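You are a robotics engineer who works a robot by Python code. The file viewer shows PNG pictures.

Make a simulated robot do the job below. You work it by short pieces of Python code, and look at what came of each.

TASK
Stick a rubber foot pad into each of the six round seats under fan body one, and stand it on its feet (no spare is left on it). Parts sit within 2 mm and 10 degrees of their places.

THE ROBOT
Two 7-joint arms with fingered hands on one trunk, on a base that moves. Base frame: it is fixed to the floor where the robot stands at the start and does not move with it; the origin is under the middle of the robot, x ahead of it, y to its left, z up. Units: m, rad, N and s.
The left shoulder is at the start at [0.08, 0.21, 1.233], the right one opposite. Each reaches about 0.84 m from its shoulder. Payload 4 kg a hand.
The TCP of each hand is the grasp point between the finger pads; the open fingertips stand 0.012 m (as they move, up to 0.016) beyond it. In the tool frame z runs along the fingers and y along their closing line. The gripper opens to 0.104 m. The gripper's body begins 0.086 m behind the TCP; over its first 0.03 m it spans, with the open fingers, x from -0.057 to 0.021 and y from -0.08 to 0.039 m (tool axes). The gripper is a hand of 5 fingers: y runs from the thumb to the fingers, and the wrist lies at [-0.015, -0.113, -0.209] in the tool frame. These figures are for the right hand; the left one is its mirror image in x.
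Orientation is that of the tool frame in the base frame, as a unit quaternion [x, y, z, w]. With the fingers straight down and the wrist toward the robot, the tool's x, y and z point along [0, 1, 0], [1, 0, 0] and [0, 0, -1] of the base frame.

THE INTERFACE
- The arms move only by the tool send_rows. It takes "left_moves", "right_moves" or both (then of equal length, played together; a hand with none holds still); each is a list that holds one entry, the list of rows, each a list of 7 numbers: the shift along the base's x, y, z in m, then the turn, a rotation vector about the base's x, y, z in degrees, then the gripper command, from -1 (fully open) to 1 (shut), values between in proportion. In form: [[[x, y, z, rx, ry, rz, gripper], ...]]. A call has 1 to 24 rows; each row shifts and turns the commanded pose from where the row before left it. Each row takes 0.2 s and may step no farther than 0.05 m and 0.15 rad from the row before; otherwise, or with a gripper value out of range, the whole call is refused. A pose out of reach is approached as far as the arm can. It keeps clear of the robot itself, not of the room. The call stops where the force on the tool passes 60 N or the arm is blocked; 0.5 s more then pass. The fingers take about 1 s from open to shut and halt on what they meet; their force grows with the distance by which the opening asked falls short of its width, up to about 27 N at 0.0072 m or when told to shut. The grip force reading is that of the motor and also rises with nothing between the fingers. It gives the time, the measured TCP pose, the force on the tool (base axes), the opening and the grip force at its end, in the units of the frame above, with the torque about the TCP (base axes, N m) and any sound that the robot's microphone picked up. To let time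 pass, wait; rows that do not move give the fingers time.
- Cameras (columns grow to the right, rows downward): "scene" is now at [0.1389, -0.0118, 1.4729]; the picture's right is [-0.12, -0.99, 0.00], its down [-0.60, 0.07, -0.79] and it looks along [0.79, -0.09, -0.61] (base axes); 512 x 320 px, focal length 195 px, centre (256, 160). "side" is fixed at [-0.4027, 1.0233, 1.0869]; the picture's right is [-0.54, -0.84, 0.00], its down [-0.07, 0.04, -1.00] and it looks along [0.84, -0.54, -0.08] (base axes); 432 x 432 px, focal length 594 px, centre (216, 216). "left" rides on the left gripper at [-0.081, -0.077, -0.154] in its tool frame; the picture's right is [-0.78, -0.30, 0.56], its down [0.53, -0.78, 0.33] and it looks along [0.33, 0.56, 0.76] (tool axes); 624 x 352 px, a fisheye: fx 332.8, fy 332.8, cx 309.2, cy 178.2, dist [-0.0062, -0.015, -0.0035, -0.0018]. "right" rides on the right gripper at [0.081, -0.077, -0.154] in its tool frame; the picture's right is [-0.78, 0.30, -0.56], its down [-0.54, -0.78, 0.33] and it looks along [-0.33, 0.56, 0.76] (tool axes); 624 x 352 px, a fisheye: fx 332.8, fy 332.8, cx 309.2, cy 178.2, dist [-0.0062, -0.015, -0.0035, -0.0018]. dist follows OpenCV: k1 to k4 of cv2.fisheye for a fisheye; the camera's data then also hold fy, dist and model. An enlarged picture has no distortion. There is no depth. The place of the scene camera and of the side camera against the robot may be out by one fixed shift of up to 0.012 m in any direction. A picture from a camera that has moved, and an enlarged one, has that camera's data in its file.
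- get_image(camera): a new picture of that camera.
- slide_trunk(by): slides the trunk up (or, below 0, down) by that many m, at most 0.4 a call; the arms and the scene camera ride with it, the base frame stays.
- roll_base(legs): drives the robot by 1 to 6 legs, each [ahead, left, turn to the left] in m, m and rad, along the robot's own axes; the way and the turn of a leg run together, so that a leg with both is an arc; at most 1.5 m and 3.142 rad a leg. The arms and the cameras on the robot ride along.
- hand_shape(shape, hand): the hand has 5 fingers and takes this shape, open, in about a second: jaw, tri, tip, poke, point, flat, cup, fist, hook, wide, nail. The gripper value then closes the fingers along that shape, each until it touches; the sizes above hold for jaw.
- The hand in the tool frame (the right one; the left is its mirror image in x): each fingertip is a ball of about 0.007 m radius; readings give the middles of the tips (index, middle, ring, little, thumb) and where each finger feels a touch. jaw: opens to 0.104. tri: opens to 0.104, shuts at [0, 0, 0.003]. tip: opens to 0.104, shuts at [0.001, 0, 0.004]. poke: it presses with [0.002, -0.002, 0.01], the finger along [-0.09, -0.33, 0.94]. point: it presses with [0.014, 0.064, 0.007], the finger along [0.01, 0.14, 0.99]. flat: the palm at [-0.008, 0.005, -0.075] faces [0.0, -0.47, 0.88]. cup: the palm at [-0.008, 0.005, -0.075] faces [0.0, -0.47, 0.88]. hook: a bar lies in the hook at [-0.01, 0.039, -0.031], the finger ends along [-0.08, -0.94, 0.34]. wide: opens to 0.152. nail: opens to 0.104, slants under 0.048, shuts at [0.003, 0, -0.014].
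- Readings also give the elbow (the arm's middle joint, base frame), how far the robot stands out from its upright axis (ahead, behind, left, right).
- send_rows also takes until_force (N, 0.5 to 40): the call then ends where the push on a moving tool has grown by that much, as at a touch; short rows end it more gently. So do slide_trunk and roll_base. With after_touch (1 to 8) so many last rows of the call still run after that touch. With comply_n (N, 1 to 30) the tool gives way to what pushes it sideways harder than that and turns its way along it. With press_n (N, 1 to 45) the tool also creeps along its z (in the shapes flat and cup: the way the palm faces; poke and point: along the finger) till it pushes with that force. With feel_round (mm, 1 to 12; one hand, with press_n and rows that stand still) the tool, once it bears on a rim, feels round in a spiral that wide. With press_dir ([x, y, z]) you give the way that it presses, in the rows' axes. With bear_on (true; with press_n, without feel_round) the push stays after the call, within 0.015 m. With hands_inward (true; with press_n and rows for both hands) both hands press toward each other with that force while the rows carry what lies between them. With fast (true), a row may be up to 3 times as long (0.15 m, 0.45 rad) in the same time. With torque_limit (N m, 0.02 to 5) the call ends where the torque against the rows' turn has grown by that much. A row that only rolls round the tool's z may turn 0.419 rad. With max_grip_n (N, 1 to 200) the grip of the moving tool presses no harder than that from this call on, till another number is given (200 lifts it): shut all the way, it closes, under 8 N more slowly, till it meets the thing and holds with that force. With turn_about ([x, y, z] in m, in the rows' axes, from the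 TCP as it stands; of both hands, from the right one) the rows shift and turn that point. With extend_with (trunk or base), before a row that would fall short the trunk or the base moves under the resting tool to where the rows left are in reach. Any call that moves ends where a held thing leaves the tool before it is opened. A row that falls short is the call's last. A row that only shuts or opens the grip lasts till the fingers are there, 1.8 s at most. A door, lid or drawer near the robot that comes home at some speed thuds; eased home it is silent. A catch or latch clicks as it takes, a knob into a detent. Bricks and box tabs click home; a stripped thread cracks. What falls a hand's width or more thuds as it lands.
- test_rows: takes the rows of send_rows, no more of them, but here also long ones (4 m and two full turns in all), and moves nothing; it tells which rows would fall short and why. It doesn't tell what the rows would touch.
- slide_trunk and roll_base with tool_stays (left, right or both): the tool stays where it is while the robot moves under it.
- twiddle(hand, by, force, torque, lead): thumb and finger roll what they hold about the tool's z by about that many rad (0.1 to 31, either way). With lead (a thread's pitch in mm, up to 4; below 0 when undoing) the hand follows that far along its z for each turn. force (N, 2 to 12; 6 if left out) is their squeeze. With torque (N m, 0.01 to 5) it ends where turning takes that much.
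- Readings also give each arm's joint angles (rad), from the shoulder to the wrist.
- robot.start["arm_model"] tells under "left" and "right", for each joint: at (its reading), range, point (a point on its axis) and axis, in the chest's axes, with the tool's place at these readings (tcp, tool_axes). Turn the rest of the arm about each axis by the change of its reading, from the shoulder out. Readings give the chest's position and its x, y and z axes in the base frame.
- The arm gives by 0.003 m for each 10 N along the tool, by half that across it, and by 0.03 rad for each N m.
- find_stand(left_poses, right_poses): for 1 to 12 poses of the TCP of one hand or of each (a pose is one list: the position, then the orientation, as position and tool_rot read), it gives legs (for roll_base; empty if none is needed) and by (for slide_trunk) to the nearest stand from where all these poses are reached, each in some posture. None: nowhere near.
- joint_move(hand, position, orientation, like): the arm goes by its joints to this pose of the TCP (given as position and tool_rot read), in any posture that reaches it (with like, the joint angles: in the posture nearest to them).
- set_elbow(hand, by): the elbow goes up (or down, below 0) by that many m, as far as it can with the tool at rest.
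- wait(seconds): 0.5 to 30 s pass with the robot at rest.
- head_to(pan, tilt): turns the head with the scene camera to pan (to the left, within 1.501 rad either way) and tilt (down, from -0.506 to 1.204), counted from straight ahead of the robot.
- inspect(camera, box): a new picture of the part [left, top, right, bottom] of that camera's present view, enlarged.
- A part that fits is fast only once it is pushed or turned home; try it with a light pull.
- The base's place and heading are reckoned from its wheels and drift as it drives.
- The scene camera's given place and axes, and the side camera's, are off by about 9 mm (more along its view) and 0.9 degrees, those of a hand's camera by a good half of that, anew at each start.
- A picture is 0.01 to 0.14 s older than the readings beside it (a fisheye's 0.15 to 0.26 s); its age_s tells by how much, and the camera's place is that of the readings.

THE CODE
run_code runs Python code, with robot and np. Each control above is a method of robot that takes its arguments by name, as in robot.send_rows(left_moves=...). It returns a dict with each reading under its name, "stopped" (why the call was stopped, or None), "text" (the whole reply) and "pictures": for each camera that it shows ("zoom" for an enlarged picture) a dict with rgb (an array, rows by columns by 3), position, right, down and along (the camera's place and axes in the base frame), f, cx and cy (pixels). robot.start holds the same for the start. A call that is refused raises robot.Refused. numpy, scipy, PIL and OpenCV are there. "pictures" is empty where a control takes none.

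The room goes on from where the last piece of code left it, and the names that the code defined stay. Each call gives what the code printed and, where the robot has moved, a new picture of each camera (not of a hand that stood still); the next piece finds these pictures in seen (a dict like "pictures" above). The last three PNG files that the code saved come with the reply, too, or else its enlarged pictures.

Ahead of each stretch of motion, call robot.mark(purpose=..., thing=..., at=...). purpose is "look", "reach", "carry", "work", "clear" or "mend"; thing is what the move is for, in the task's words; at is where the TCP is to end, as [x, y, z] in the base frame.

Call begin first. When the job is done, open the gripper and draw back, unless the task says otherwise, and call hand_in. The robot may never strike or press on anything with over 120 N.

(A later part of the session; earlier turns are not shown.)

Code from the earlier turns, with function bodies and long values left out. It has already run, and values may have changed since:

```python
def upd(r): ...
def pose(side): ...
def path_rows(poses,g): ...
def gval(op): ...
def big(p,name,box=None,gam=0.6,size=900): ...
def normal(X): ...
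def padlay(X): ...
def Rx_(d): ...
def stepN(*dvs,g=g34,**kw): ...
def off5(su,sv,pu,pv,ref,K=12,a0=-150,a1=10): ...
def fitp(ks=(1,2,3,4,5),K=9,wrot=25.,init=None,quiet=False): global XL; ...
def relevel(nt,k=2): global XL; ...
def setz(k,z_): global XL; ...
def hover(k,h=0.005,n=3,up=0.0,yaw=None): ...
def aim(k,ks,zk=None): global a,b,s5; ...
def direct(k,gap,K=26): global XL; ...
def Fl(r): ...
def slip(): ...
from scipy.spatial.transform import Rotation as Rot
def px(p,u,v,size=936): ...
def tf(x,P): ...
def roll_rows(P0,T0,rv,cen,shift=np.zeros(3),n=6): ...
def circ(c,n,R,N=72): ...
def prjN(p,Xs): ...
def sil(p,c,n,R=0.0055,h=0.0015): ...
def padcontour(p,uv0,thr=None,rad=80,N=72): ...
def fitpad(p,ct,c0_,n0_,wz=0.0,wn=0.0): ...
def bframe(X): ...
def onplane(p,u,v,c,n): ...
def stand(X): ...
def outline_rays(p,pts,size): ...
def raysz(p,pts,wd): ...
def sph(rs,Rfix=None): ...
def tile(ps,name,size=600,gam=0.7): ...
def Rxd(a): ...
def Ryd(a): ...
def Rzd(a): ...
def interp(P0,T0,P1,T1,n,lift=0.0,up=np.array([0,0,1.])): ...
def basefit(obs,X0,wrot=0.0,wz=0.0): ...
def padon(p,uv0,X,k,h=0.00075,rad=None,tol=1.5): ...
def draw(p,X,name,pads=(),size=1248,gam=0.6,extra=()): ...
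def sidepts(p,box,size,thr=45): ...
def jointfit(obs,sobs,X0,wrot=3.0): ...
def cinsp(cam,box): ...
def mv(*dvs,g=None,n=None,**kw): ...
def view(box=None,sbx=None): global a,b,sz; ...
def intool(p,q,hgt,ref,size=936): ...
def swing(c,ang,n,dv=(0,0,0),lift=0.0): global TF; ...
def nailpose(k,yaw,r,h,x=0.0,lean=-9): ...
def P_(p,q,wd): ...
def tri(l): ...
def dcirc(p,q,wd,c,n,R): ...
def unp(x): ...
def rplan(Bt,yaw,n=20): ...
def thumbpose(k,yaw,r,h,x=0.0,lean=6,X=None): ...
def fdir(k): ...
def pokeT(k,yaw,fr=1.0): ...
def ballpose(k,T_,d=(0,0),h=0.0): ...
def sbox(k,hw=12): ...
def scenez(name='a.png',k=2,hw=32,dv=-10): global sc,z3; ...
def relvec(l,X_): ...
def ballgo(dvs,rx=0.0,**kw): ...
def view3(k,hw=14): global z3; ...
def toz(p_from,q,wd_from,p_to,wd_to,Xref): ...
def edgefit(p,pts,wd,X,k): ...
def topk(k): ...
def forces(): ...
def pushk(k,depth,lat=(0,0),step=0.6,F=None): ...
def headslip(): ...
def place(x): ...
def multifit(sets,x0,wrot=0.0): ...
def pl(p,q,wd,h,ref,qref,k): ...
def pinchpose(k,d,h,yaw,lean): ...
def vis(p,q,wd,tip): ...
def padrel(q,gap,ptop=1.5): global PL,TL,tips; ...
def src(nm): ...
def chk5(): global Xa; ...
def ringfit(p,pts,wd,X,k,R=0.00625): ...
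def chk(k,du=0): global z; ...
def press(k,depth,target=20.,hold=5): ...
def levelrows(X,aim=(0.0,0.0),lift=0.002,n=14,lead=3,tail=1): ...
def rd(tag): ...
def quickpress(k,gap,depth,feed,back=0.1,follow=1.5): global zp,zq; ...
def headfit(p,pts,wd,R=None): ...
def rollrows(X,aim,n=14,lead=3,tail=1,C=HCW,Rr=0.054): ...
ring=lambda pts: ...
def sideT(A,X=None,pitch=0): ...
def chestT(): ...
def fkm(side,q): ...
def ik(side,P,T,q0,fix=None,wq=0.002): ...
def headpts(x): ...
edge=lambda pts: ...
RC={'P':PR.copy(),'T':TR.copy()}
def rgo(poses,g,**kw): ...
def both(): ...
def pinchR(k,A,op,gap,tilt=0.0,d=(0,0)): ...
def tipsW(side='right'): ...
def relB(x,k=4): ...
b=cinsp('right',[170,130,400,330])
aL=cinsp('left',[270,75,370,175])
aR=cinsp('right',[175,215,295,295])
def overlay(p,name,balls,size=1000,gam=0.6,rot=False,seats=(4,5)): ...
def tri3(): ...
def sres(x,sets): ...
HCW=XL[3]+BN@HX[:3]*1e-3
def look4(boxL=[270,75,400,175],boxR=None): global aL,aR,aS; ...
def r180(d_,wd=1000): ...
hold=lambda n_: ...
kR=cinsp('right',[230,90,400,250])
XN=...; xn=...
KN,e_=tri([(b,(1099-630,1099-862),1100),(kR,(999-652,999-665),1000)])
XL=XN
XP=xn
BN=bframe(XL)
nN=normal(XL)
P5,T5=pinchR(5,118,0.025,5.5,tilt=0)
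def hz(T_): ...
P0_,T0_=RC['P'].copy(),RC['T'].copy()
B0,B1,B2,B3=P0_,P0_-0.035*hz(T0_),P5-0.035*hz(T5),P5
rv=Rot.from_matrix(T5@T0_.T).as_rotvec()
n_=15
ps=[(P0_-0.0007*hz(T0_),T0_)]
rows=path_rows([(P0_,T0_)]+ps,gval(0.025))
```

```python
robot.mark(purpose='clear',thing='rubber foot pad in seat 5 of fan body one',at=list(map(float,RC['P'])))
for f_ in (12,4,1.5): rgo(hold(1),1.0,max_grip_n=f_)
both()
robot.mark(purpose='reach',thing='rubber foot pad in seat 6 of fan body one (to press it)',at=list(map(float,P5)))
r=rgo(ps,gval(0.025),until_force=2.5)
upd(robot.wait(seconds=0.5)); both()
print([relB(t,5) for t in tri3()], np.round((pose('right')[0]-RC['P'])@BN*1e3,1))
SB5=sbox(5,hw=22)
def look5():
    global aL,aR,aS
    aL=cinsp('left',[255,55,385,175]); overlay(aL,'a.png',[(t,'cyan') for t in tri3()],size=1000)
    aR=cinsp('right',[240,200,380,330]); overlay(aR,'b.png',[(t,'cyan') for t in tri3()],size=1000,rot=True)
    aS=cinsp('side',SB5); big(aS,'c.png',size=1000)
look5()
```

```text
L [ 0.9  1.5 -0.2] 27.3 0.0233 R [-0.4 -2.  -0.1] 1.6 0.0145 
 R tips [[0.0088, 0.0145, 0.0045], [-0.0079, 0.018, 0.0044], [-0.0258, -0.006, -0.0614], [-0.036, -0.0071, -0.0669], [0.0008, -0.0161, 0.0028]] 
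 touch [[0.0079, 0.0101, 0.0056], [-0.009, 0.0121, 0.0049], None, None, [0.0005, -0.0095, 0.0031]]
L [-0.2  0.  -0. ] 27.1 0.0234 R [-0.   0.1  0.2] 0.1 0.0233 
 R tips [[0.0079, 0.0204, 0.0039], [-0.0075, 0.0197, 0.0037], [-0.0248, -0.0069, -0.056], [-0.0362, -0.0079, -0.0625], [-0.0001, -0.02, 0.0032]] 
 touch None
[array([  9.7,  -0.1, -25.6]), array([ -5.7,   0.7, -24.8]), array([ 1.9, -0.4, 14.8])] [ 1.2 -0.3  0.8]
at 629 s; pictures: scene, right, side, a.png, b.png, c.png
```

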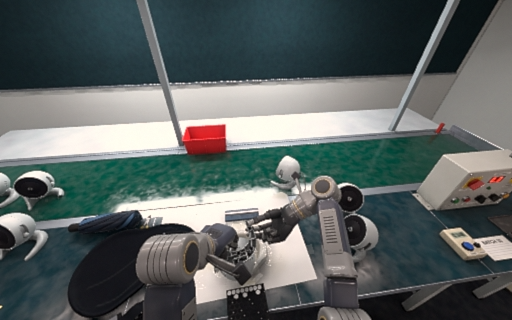

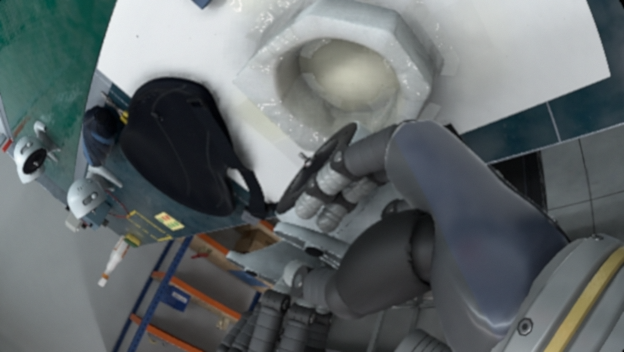

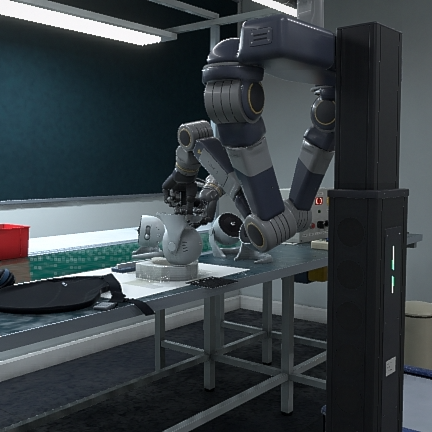

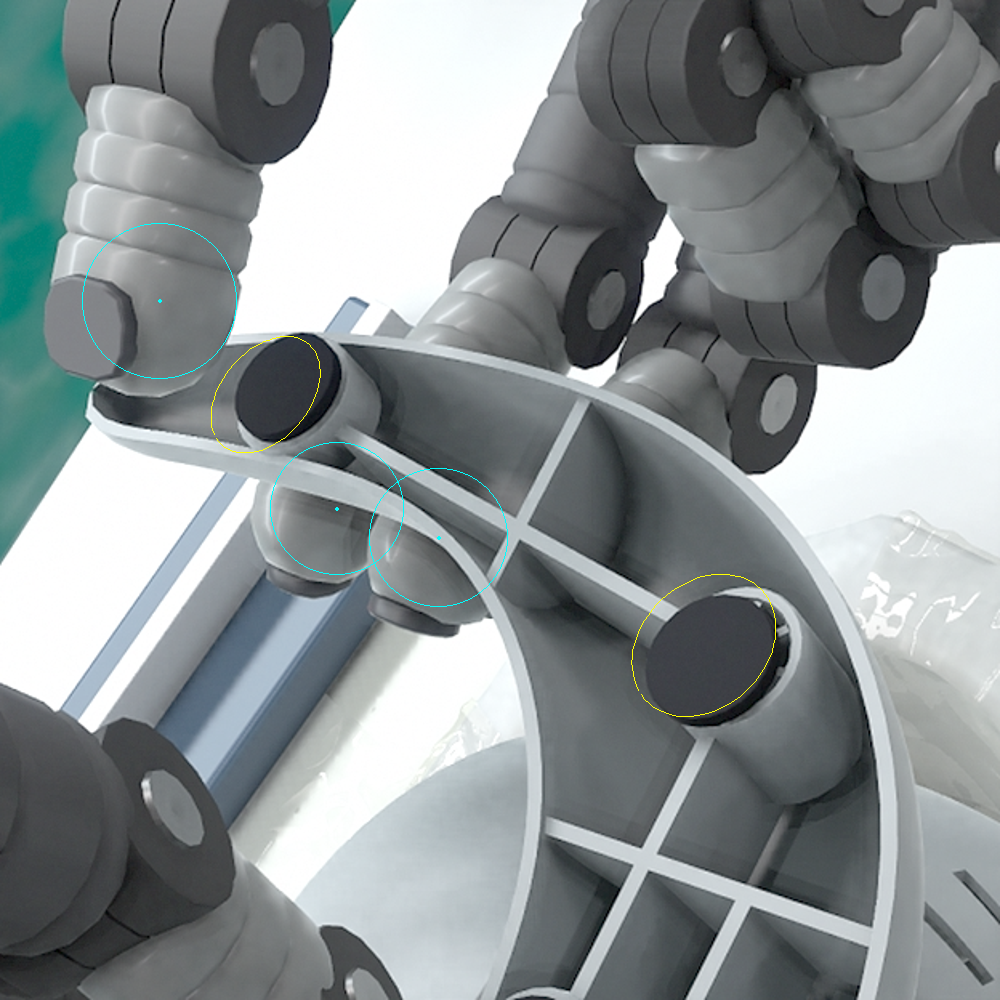

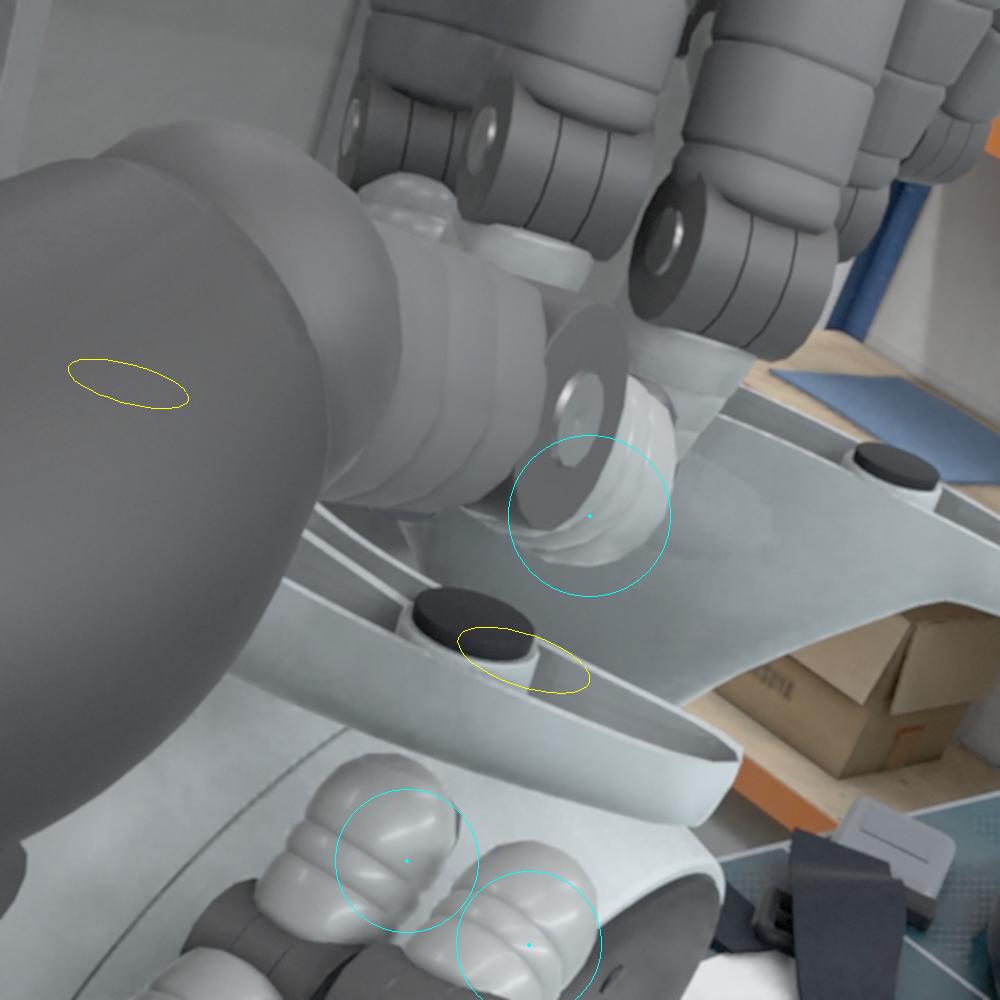

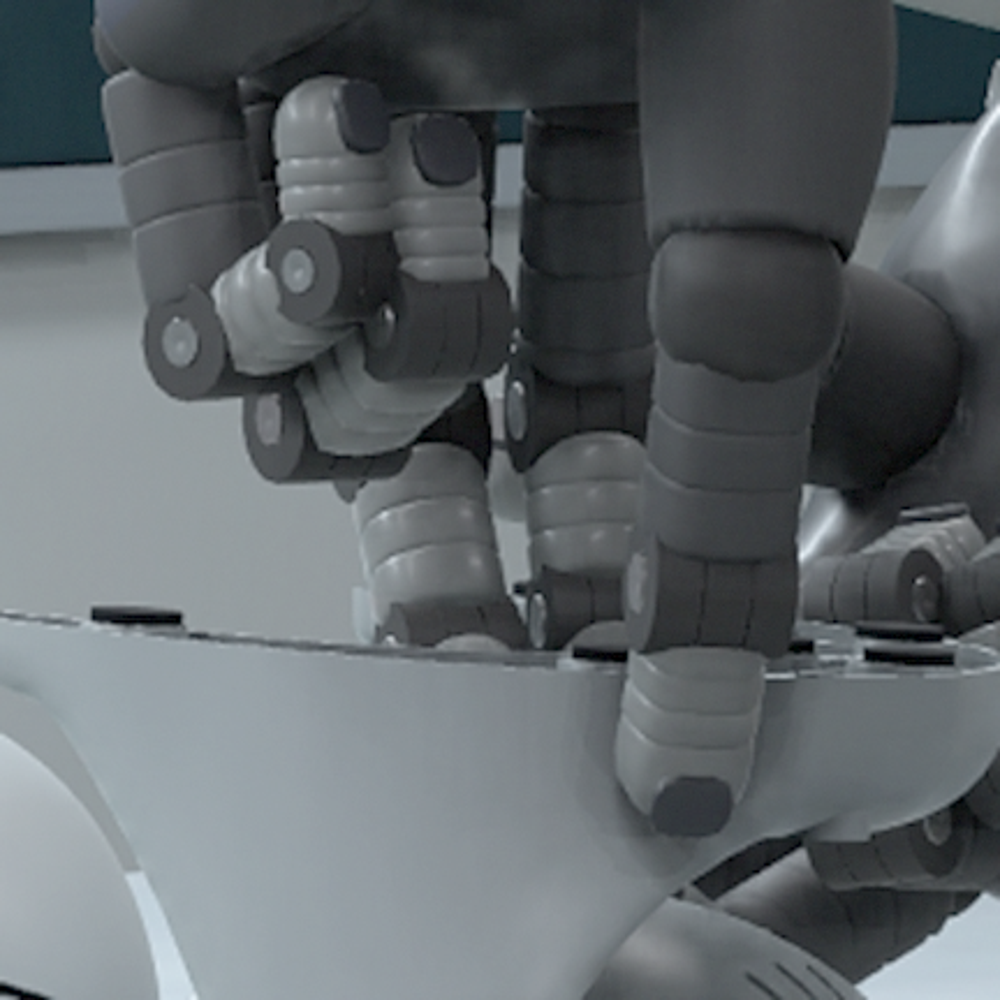

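```python
d_,res=relvec([(aL,np.array((283,385)),np.array((158,310)),1000),(aR,999-np.array((474,614)),999-np.array((570,490)),1000)],XL[5]); print('thumb rel pad top',np.round(d_@BN,1),res)
for nm,qL,qR in (('index',(322,520),(522,912)),('middle',(432,550),(398,826))):
    d_,res=relvec([(aL,np.array((283,385)),np.array(qL),1000),(aR,999-np.array((474,614)),999-np.array(qR),1000)],XL[5]); print(nm,np.round(d_@BN,1),res)
XN,xn=multifit([(aL,1000,{7:(648,862),10:(744,899),8:(517,529),5:(296,395)},0.3,False),(aR,1000,r180({(5,0.7,-0.2,1.5):(474,614),(0,0.3,-0.8,1.5):(897,462)}),0.4,True)],XP,wrot=0.5)
print(np.round((XN-XL)[:6]@BN*1e3,1)); print([np.round((t-XN[5])@BN*1e3,1) for t in tri3()])
print(padon(aL,P_(aL,(715,660),1000),XN,4)[:3],padon(aL,P_(aL,(285,388),1000),XN,5)[:3])
draw(aL,XN,'a.png',size=1000)
print(aR['age_s'], np.round((np.array(aR['position'])-pose('right')[0])@pose('right')[1]*1e3,1), np.round((np.array(kR['position'])-P0_)@T0_*1e3,1))
```

```text
thumb rel pad top [ 4.5  1.3 13.8] [-0.07  0.    0.07 -0.02]
index [ 13.2   2.8 -26.2] [ 0.01 -0.   -0.01  0.  ]
middle [ -2.9   3.5 -25.5] [-0.43  0.07  0.44 -0.09]
seat3 [985.3 -94.8 962.4] yaw,pitch(front down +),roll(right down +) [30.6 -1.7  2.3] shifts [1.9 1.7] rms 0.49 max 1.0
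[[-1.4 -0.7  2.3]
 [-1.7  0.6  2.2]
 [-2.5  0.6  1.3]
 [-2.5  1.   1.4]
 [-3.3  0.6  0.4]
 [-3.6 -0.7 -0.1]]
[array([ 13.2,   0.6, -25.6]), array([ -2.1,   1.4, -24.7]), array([ 5.5,  0.3, 14.9])]
(array([0.97, 0.92]), 55, np.float64(-0.01)) (array([ 0.57, -0.14]), 72, np.float64(0.05))
0.213 [  85.2  -80.6 -161.6] [  87.9  -80.4 -161.5]
at 629 s; pictures: a.png
```

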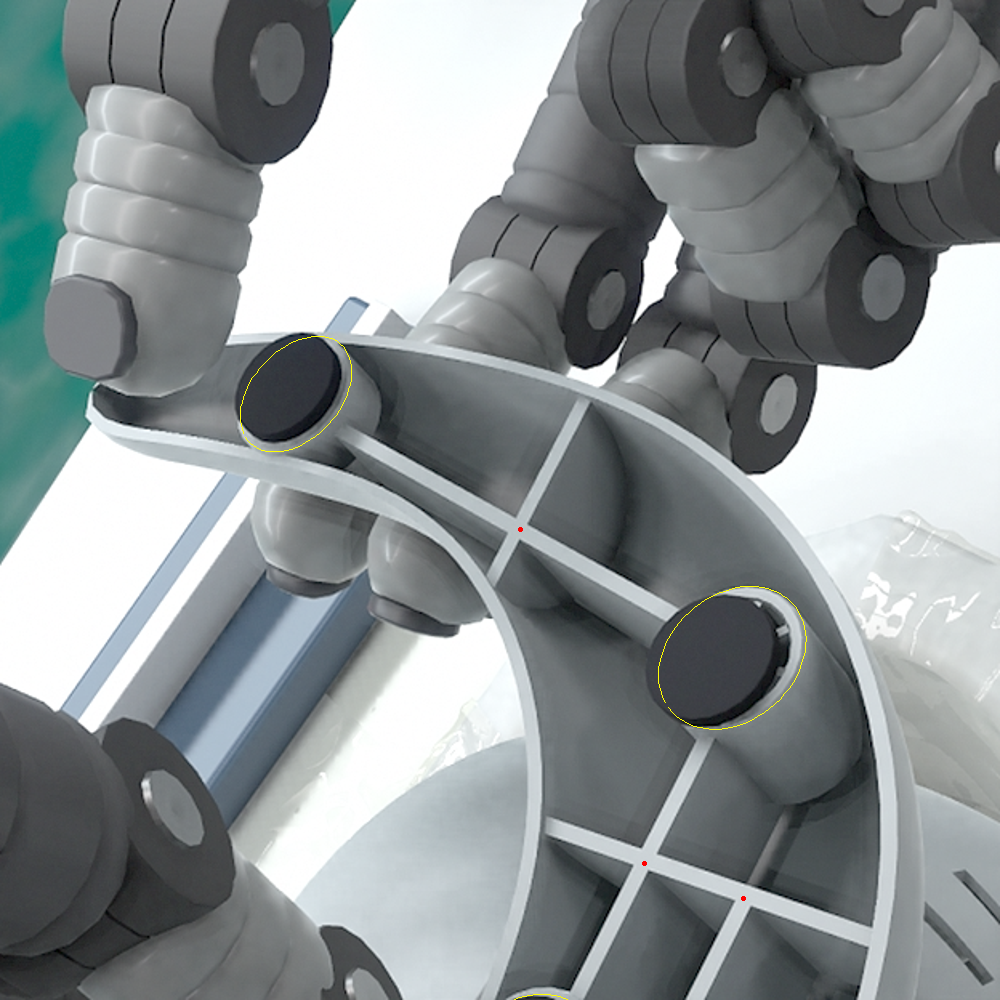

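```python
XL=XN; XP=xn; BN=bframe(XL); nN=normal(XL)
tg=RC['P']+BN@np.array([-4.8,-1.3,-0.3])*1e-3
robot.mark(purpose='reach',thing='rubber foot pad in seat 6 of fan body one (to press it)',at=list(map(float,tg)))
r=rgo(interp(RC['P'],RC['T'],tg,RC['T'],3),gval(0.025))
upd(robot.wait(seconds=0.5)); both()
print([relB(t,5) for t in tri3()], np.round((pose('right')[0]-RC['P'])@BN*1e3,1))
look5()
```

```text
L [ 0.2 -0.1  0.1] 26.7 0.0234 R [-0.  -0.1 -0.2] 0.1 0.0233 
 R tips [[0.0079, 0.0204, 0.0039], [-0.0075, 0.0197, 0.0037], [-0.0248, -0.0069, -0.056], [-0.0362, -0.0079, -0.0625], [-0.0001, -0.02, 0.0032]] 
 touch None
[array([  7.5,  -2. , -26.9]), array([ -7.9,  -1.4, -26.1]), array([-0.4, -1.5, 13.5])] [ 0.1 -1.2 -0.2]
at 630 s; pictures: scene, right, side, a.png, b.png, c.png
```

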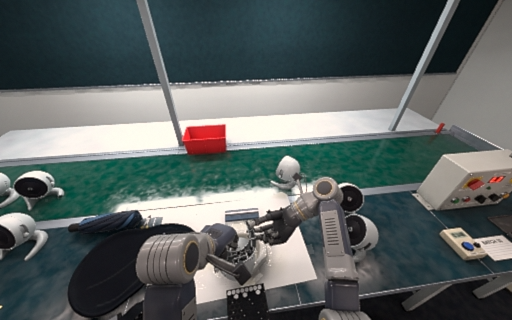

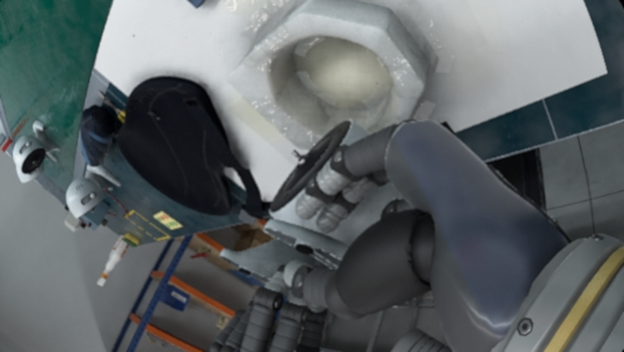

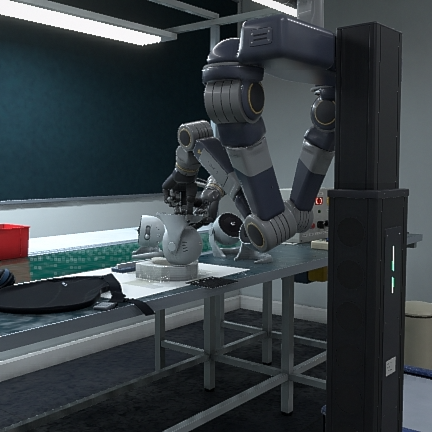

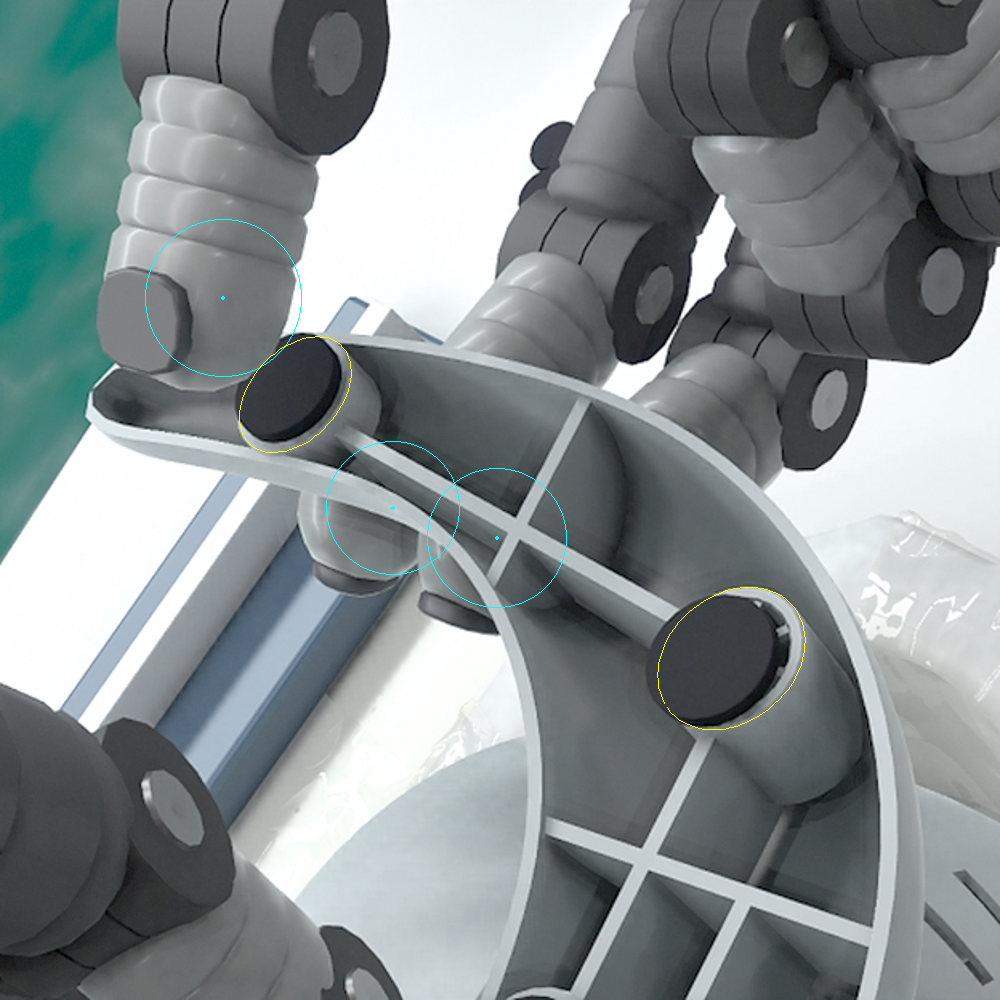

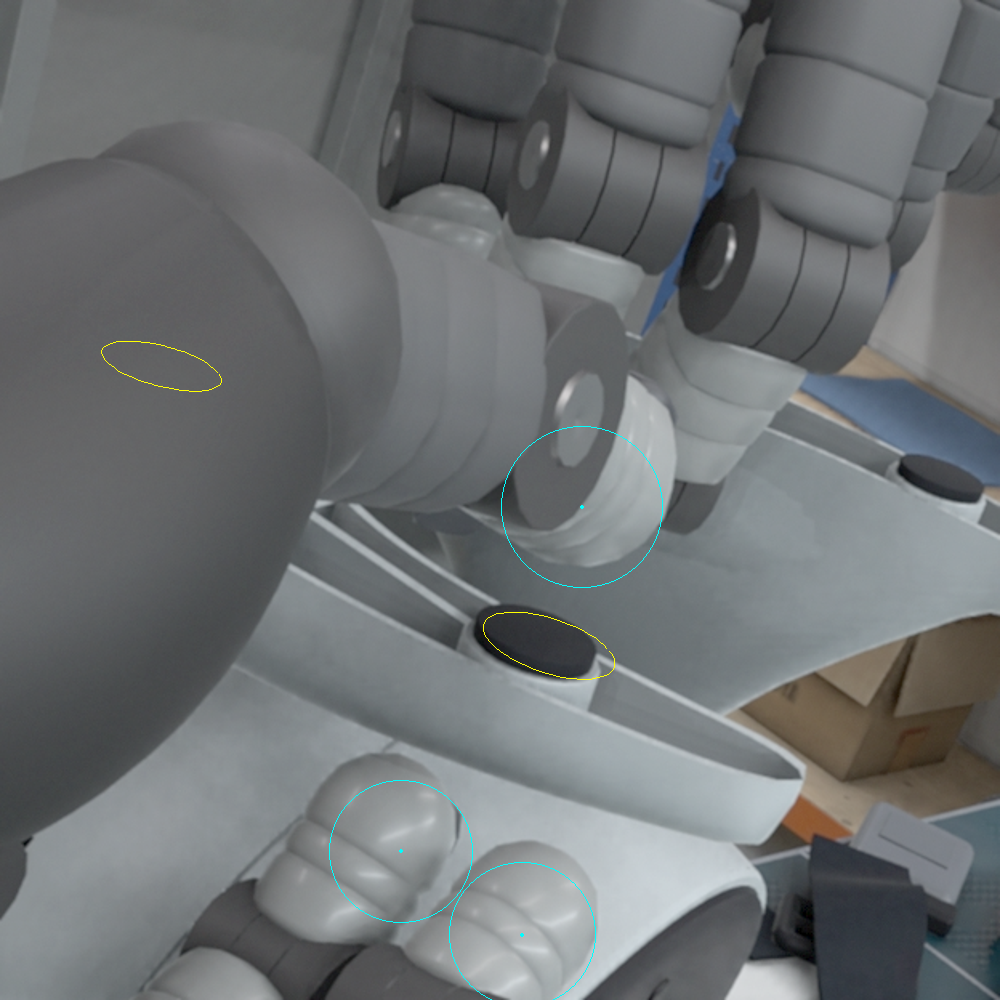

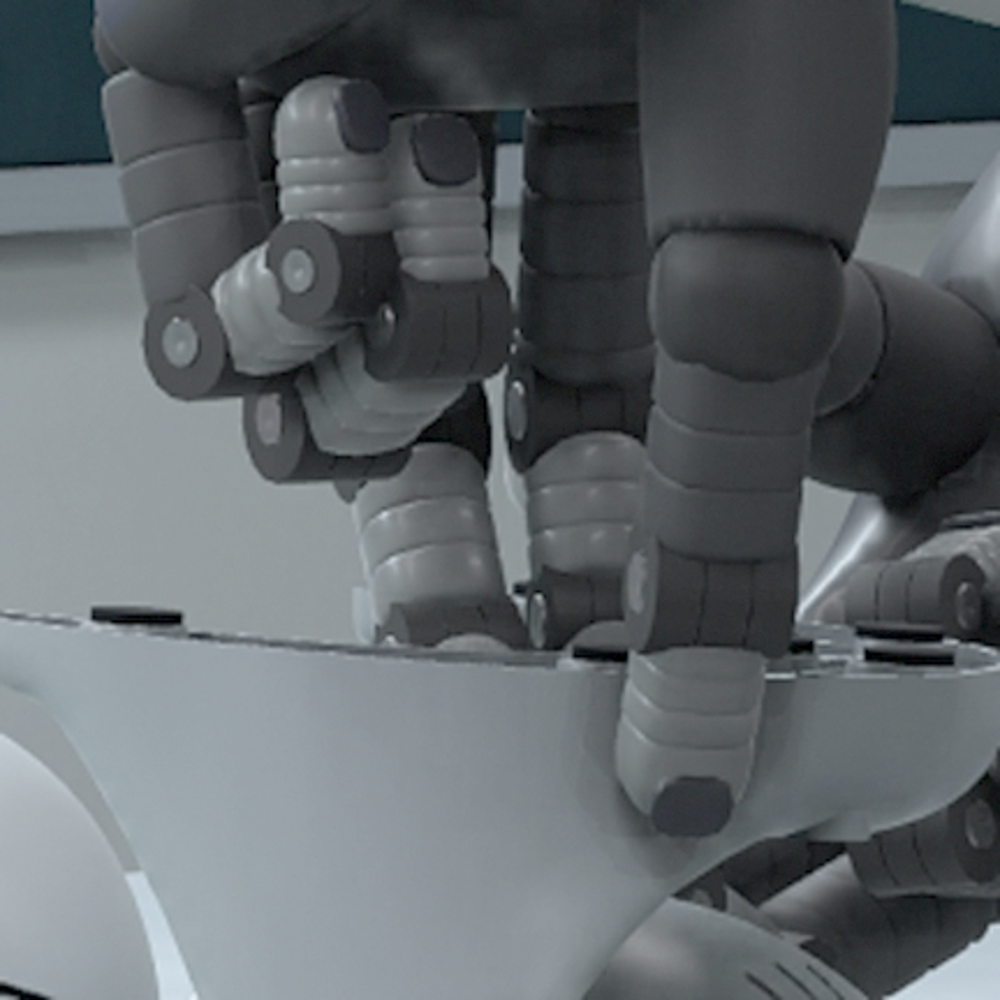

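```python
for nm,qL,qR in (('thumb',(214,303),(570,490)),('index',(370,517),(522,912)),('middle',(483,547),(398,826))):
    d_,res=relvec([(aL,np.array((283,385)),np.array(qL),1000),(aR,999-np.array((536,633)),999-np.array(qR),1000)],XL[5]); print(nm,np.round(d_@BN,1),res)
```

```text
thumb [-1.1 -0.2 13.4] [-0.21  0.01  0.21 -0.06]
index [  7.4   0.4 -26.6] [-0.02  0.    0.02 -0.  ]
middle [ -8.7   0.8 -25.8] [-0.3   0.05  0.31 -0.05]
at 630 s; pictures: none, as the robot has not moved
```

```python
robot.mark(purpose='work',thing='rubber foot pad in seat 6 of fan body one (press it in)',at=list(map(float,RC['P'])))
r=rgo(hold(2),1.0,max_grip_n=2); both(); look5()
```

```text
L [-0.1  0.4  0.1] 26.6 0.0233 R [ 0.3  0.  -0.5] 1.9 0.0082 
 R tips [[0.0092, 0.0108, 0.0049], [-0.0088, 0.0145, 0.0034], [-0.0254, -0.0063, -0.059], [-0.0357, -0.0076, -0.0648], [-0.0003, -0.0123, 0.0031]] 
 touch [[0.0076, 0.0055, 0.0038], [-0.01, 0.0073, 0.0043], None, None, [-0.0005, -0.0079, 0.0033]]
at 632 s; pictures: scene, right, side, a.png, b.png, c.png
```

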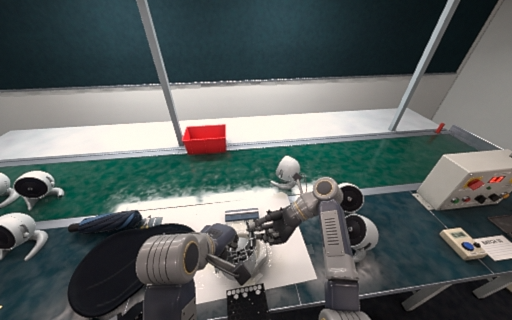

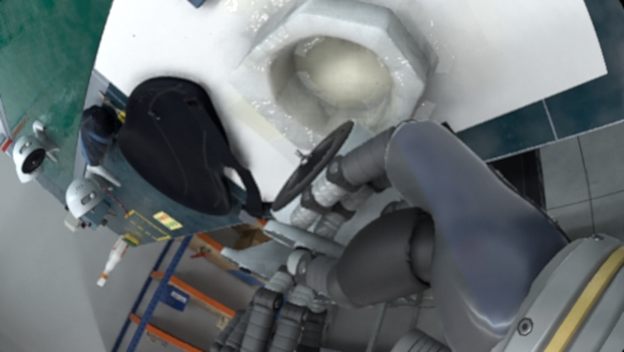

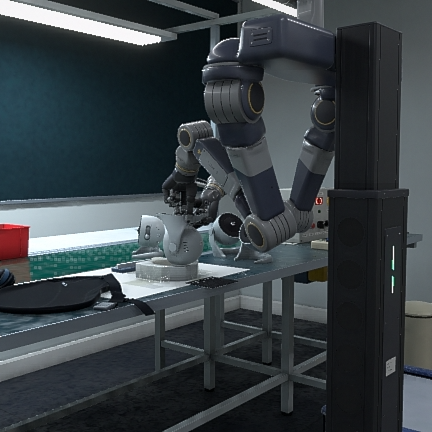

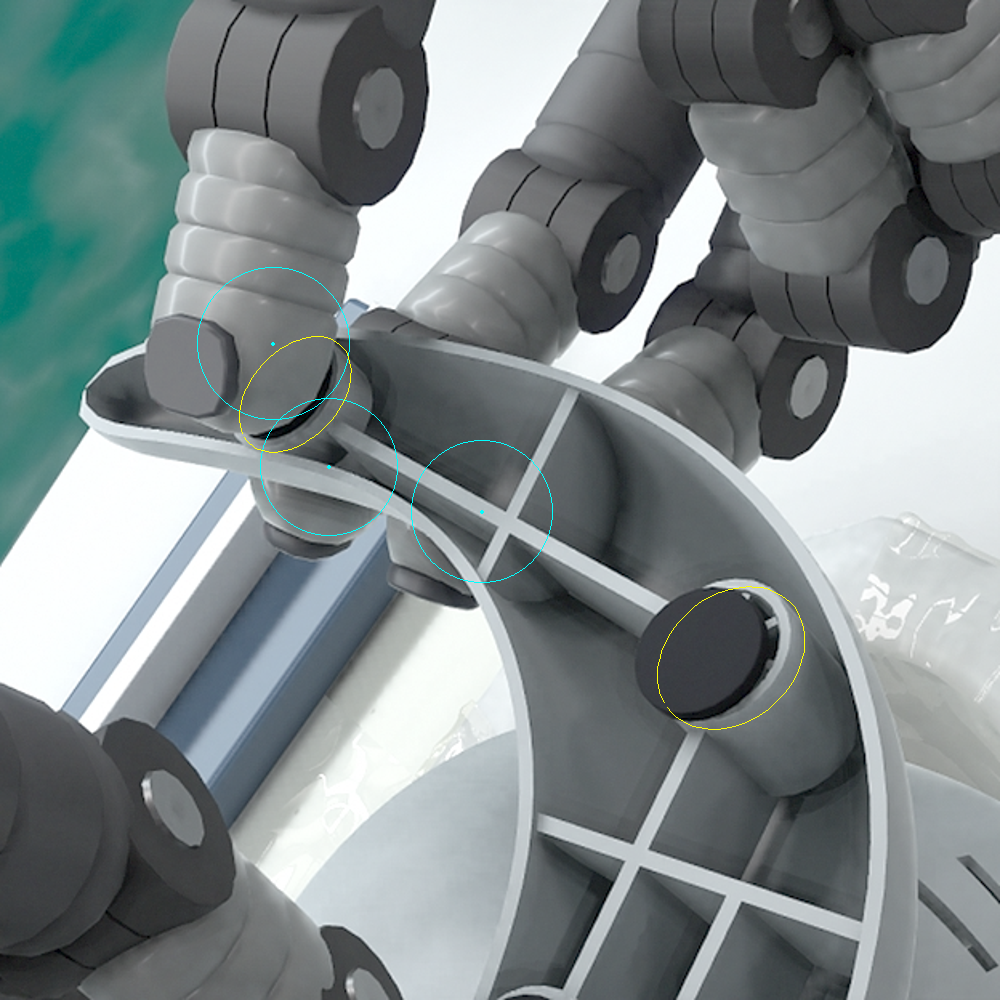

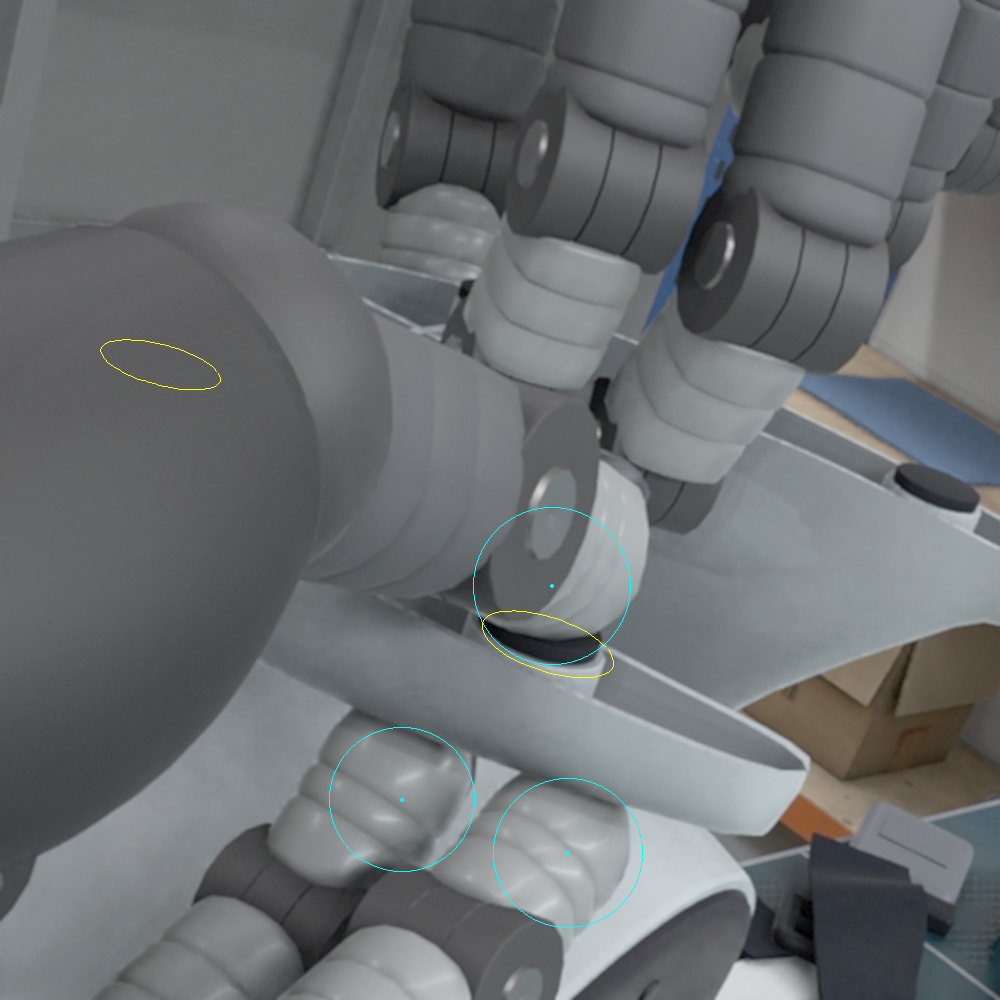

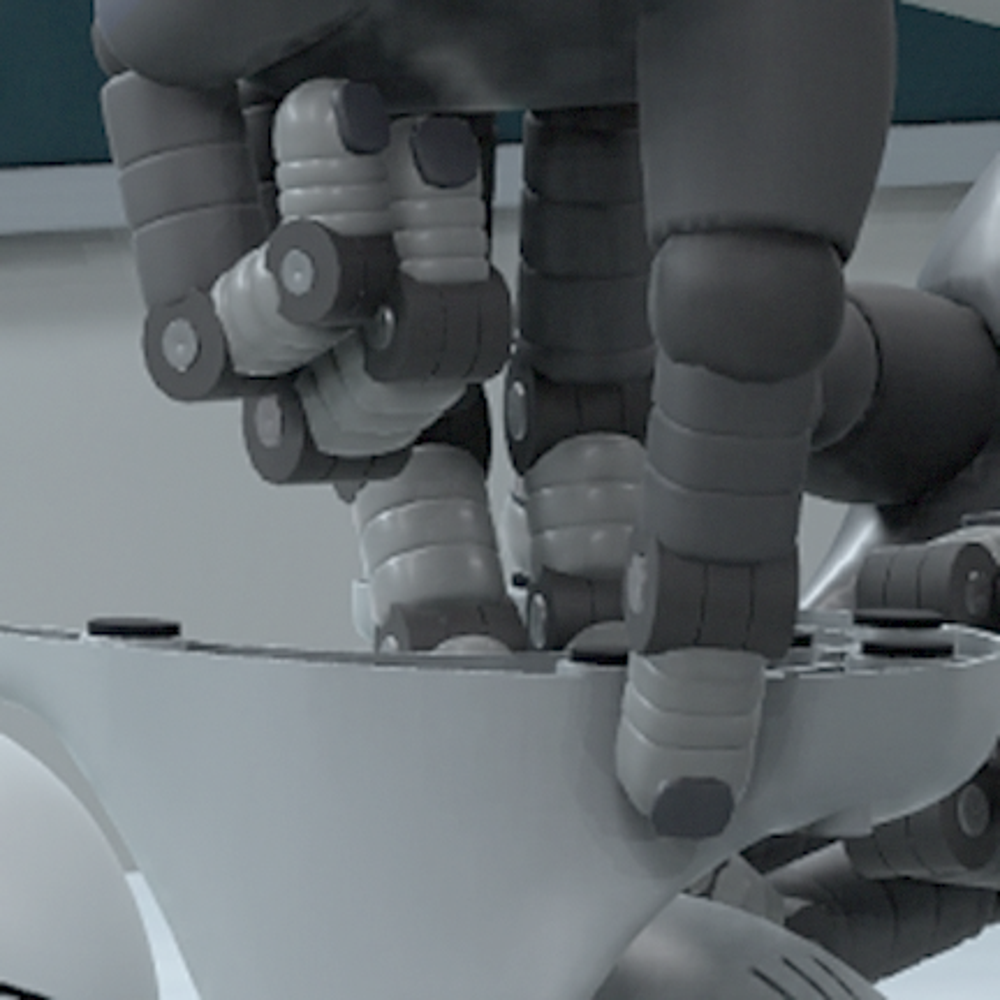

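```python
for f_ in (6,12,19,27):
    r=rgo(hold(1),1.0,max_grip_n=f_); both()
    if abs(np.array(r['right_wrist_force'])).max()>4: break
upd(robot.wait(seconds=1.5)); both()
look5()
```

```text
L [-0.1 -0.1  0.3] 27.2 0.0233 R [0.2 0.3 0.1] 5.9 0.0102 
 R tips [[0.0091, 0.011, 0.0043], [-0.0078, 0.0134, 0.0045], [-0.0248, -0.006, -0.0627], [-0.036, -0.0065, -0.0667], [-0.0003, -0.0123, 0.0031]] 
 touch [[0.0074, 0.0061, 0.0032], [-0.0092, 0.0078, 0.0042], None, None, [0.0001, -0.0068, 0.0024]]
L [-0.1 -0.5  0. ] 26.5 0.0233 R [ 0.   0.5 -0.1] 12.2 0.0099 
 R tips [[0.0082, 0.0112, 0.0039], [-0.0094, 0.0129, 0.0039], [-0.025, -0.0052, -0.0646], [-0.0368, -0.0061, -0.0693], [-0.0002, -0.0115, 0.0033]] 
 touch [[0.0078, 0.006, 0.0023], [-0.0092, 0.0081, 0.0037], None, None, [-0.0002, -0.007, 0.0028]]
L [ 0.2 -0.6  0.1] 27.0 0.0233 R [0.1 0.9 0.2] 19.1 0.0086 
 R tips [[0.0093, 0.0097, 0.0044], [-0.0081, 0.0138, 0.0044], [-0.025, -0.0052, -0.0646], [-0.0368, -0.0061, -0.0693], [0.0, -0.0102, 0.0029]] 
 touch [[0.0076, 0.006, 0.0028], [-0.0097, 0.0081, 0.0031], None, None, [0.0, -0.0066, 0.0029]]
L [ 0.4 -0.5 -0.1] 27.1 0.0233 R [0.1 0.2 0.1] 26.6 0.0063 
 R tips [[0.0127, 0.0098, 0.0042], [-0.0092, 0.0124, 0.005], [-0.0244, -0.0038, -0.066], [-0.0368, -0.0061, -0.0693], [0.0, -0.0102, 0.0029]] 
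 touch [[0.0111, 0.0052, 0.0043], [-0.0101, 0.0083, 0.0037], None, None, [-0.0001, -0.0066, 0.0034]]
L [-0.7 -0.1  0.1] 27.3 0.0233 R [ 0.7 -0.1 -0.3] 27.2 0.0064 
 R tips [[0.0102, 0.0097, 0.0039], [-0.0092, 0.0124, 0.005], [-0.0244, -0.0038, -0.066], [-0.0368, -0.0061, -0.0693], [-0.0008, -0.0104, 0.0033]] 
 touch [[0.0093, 0.0066, 0.0038], [-0.0097, 0.0079, 0.0027], None, None, [0.0004, -0.0067, 0.0037]]
at 635 s; pictures: scene, side, a.png, b.png, c.png
```

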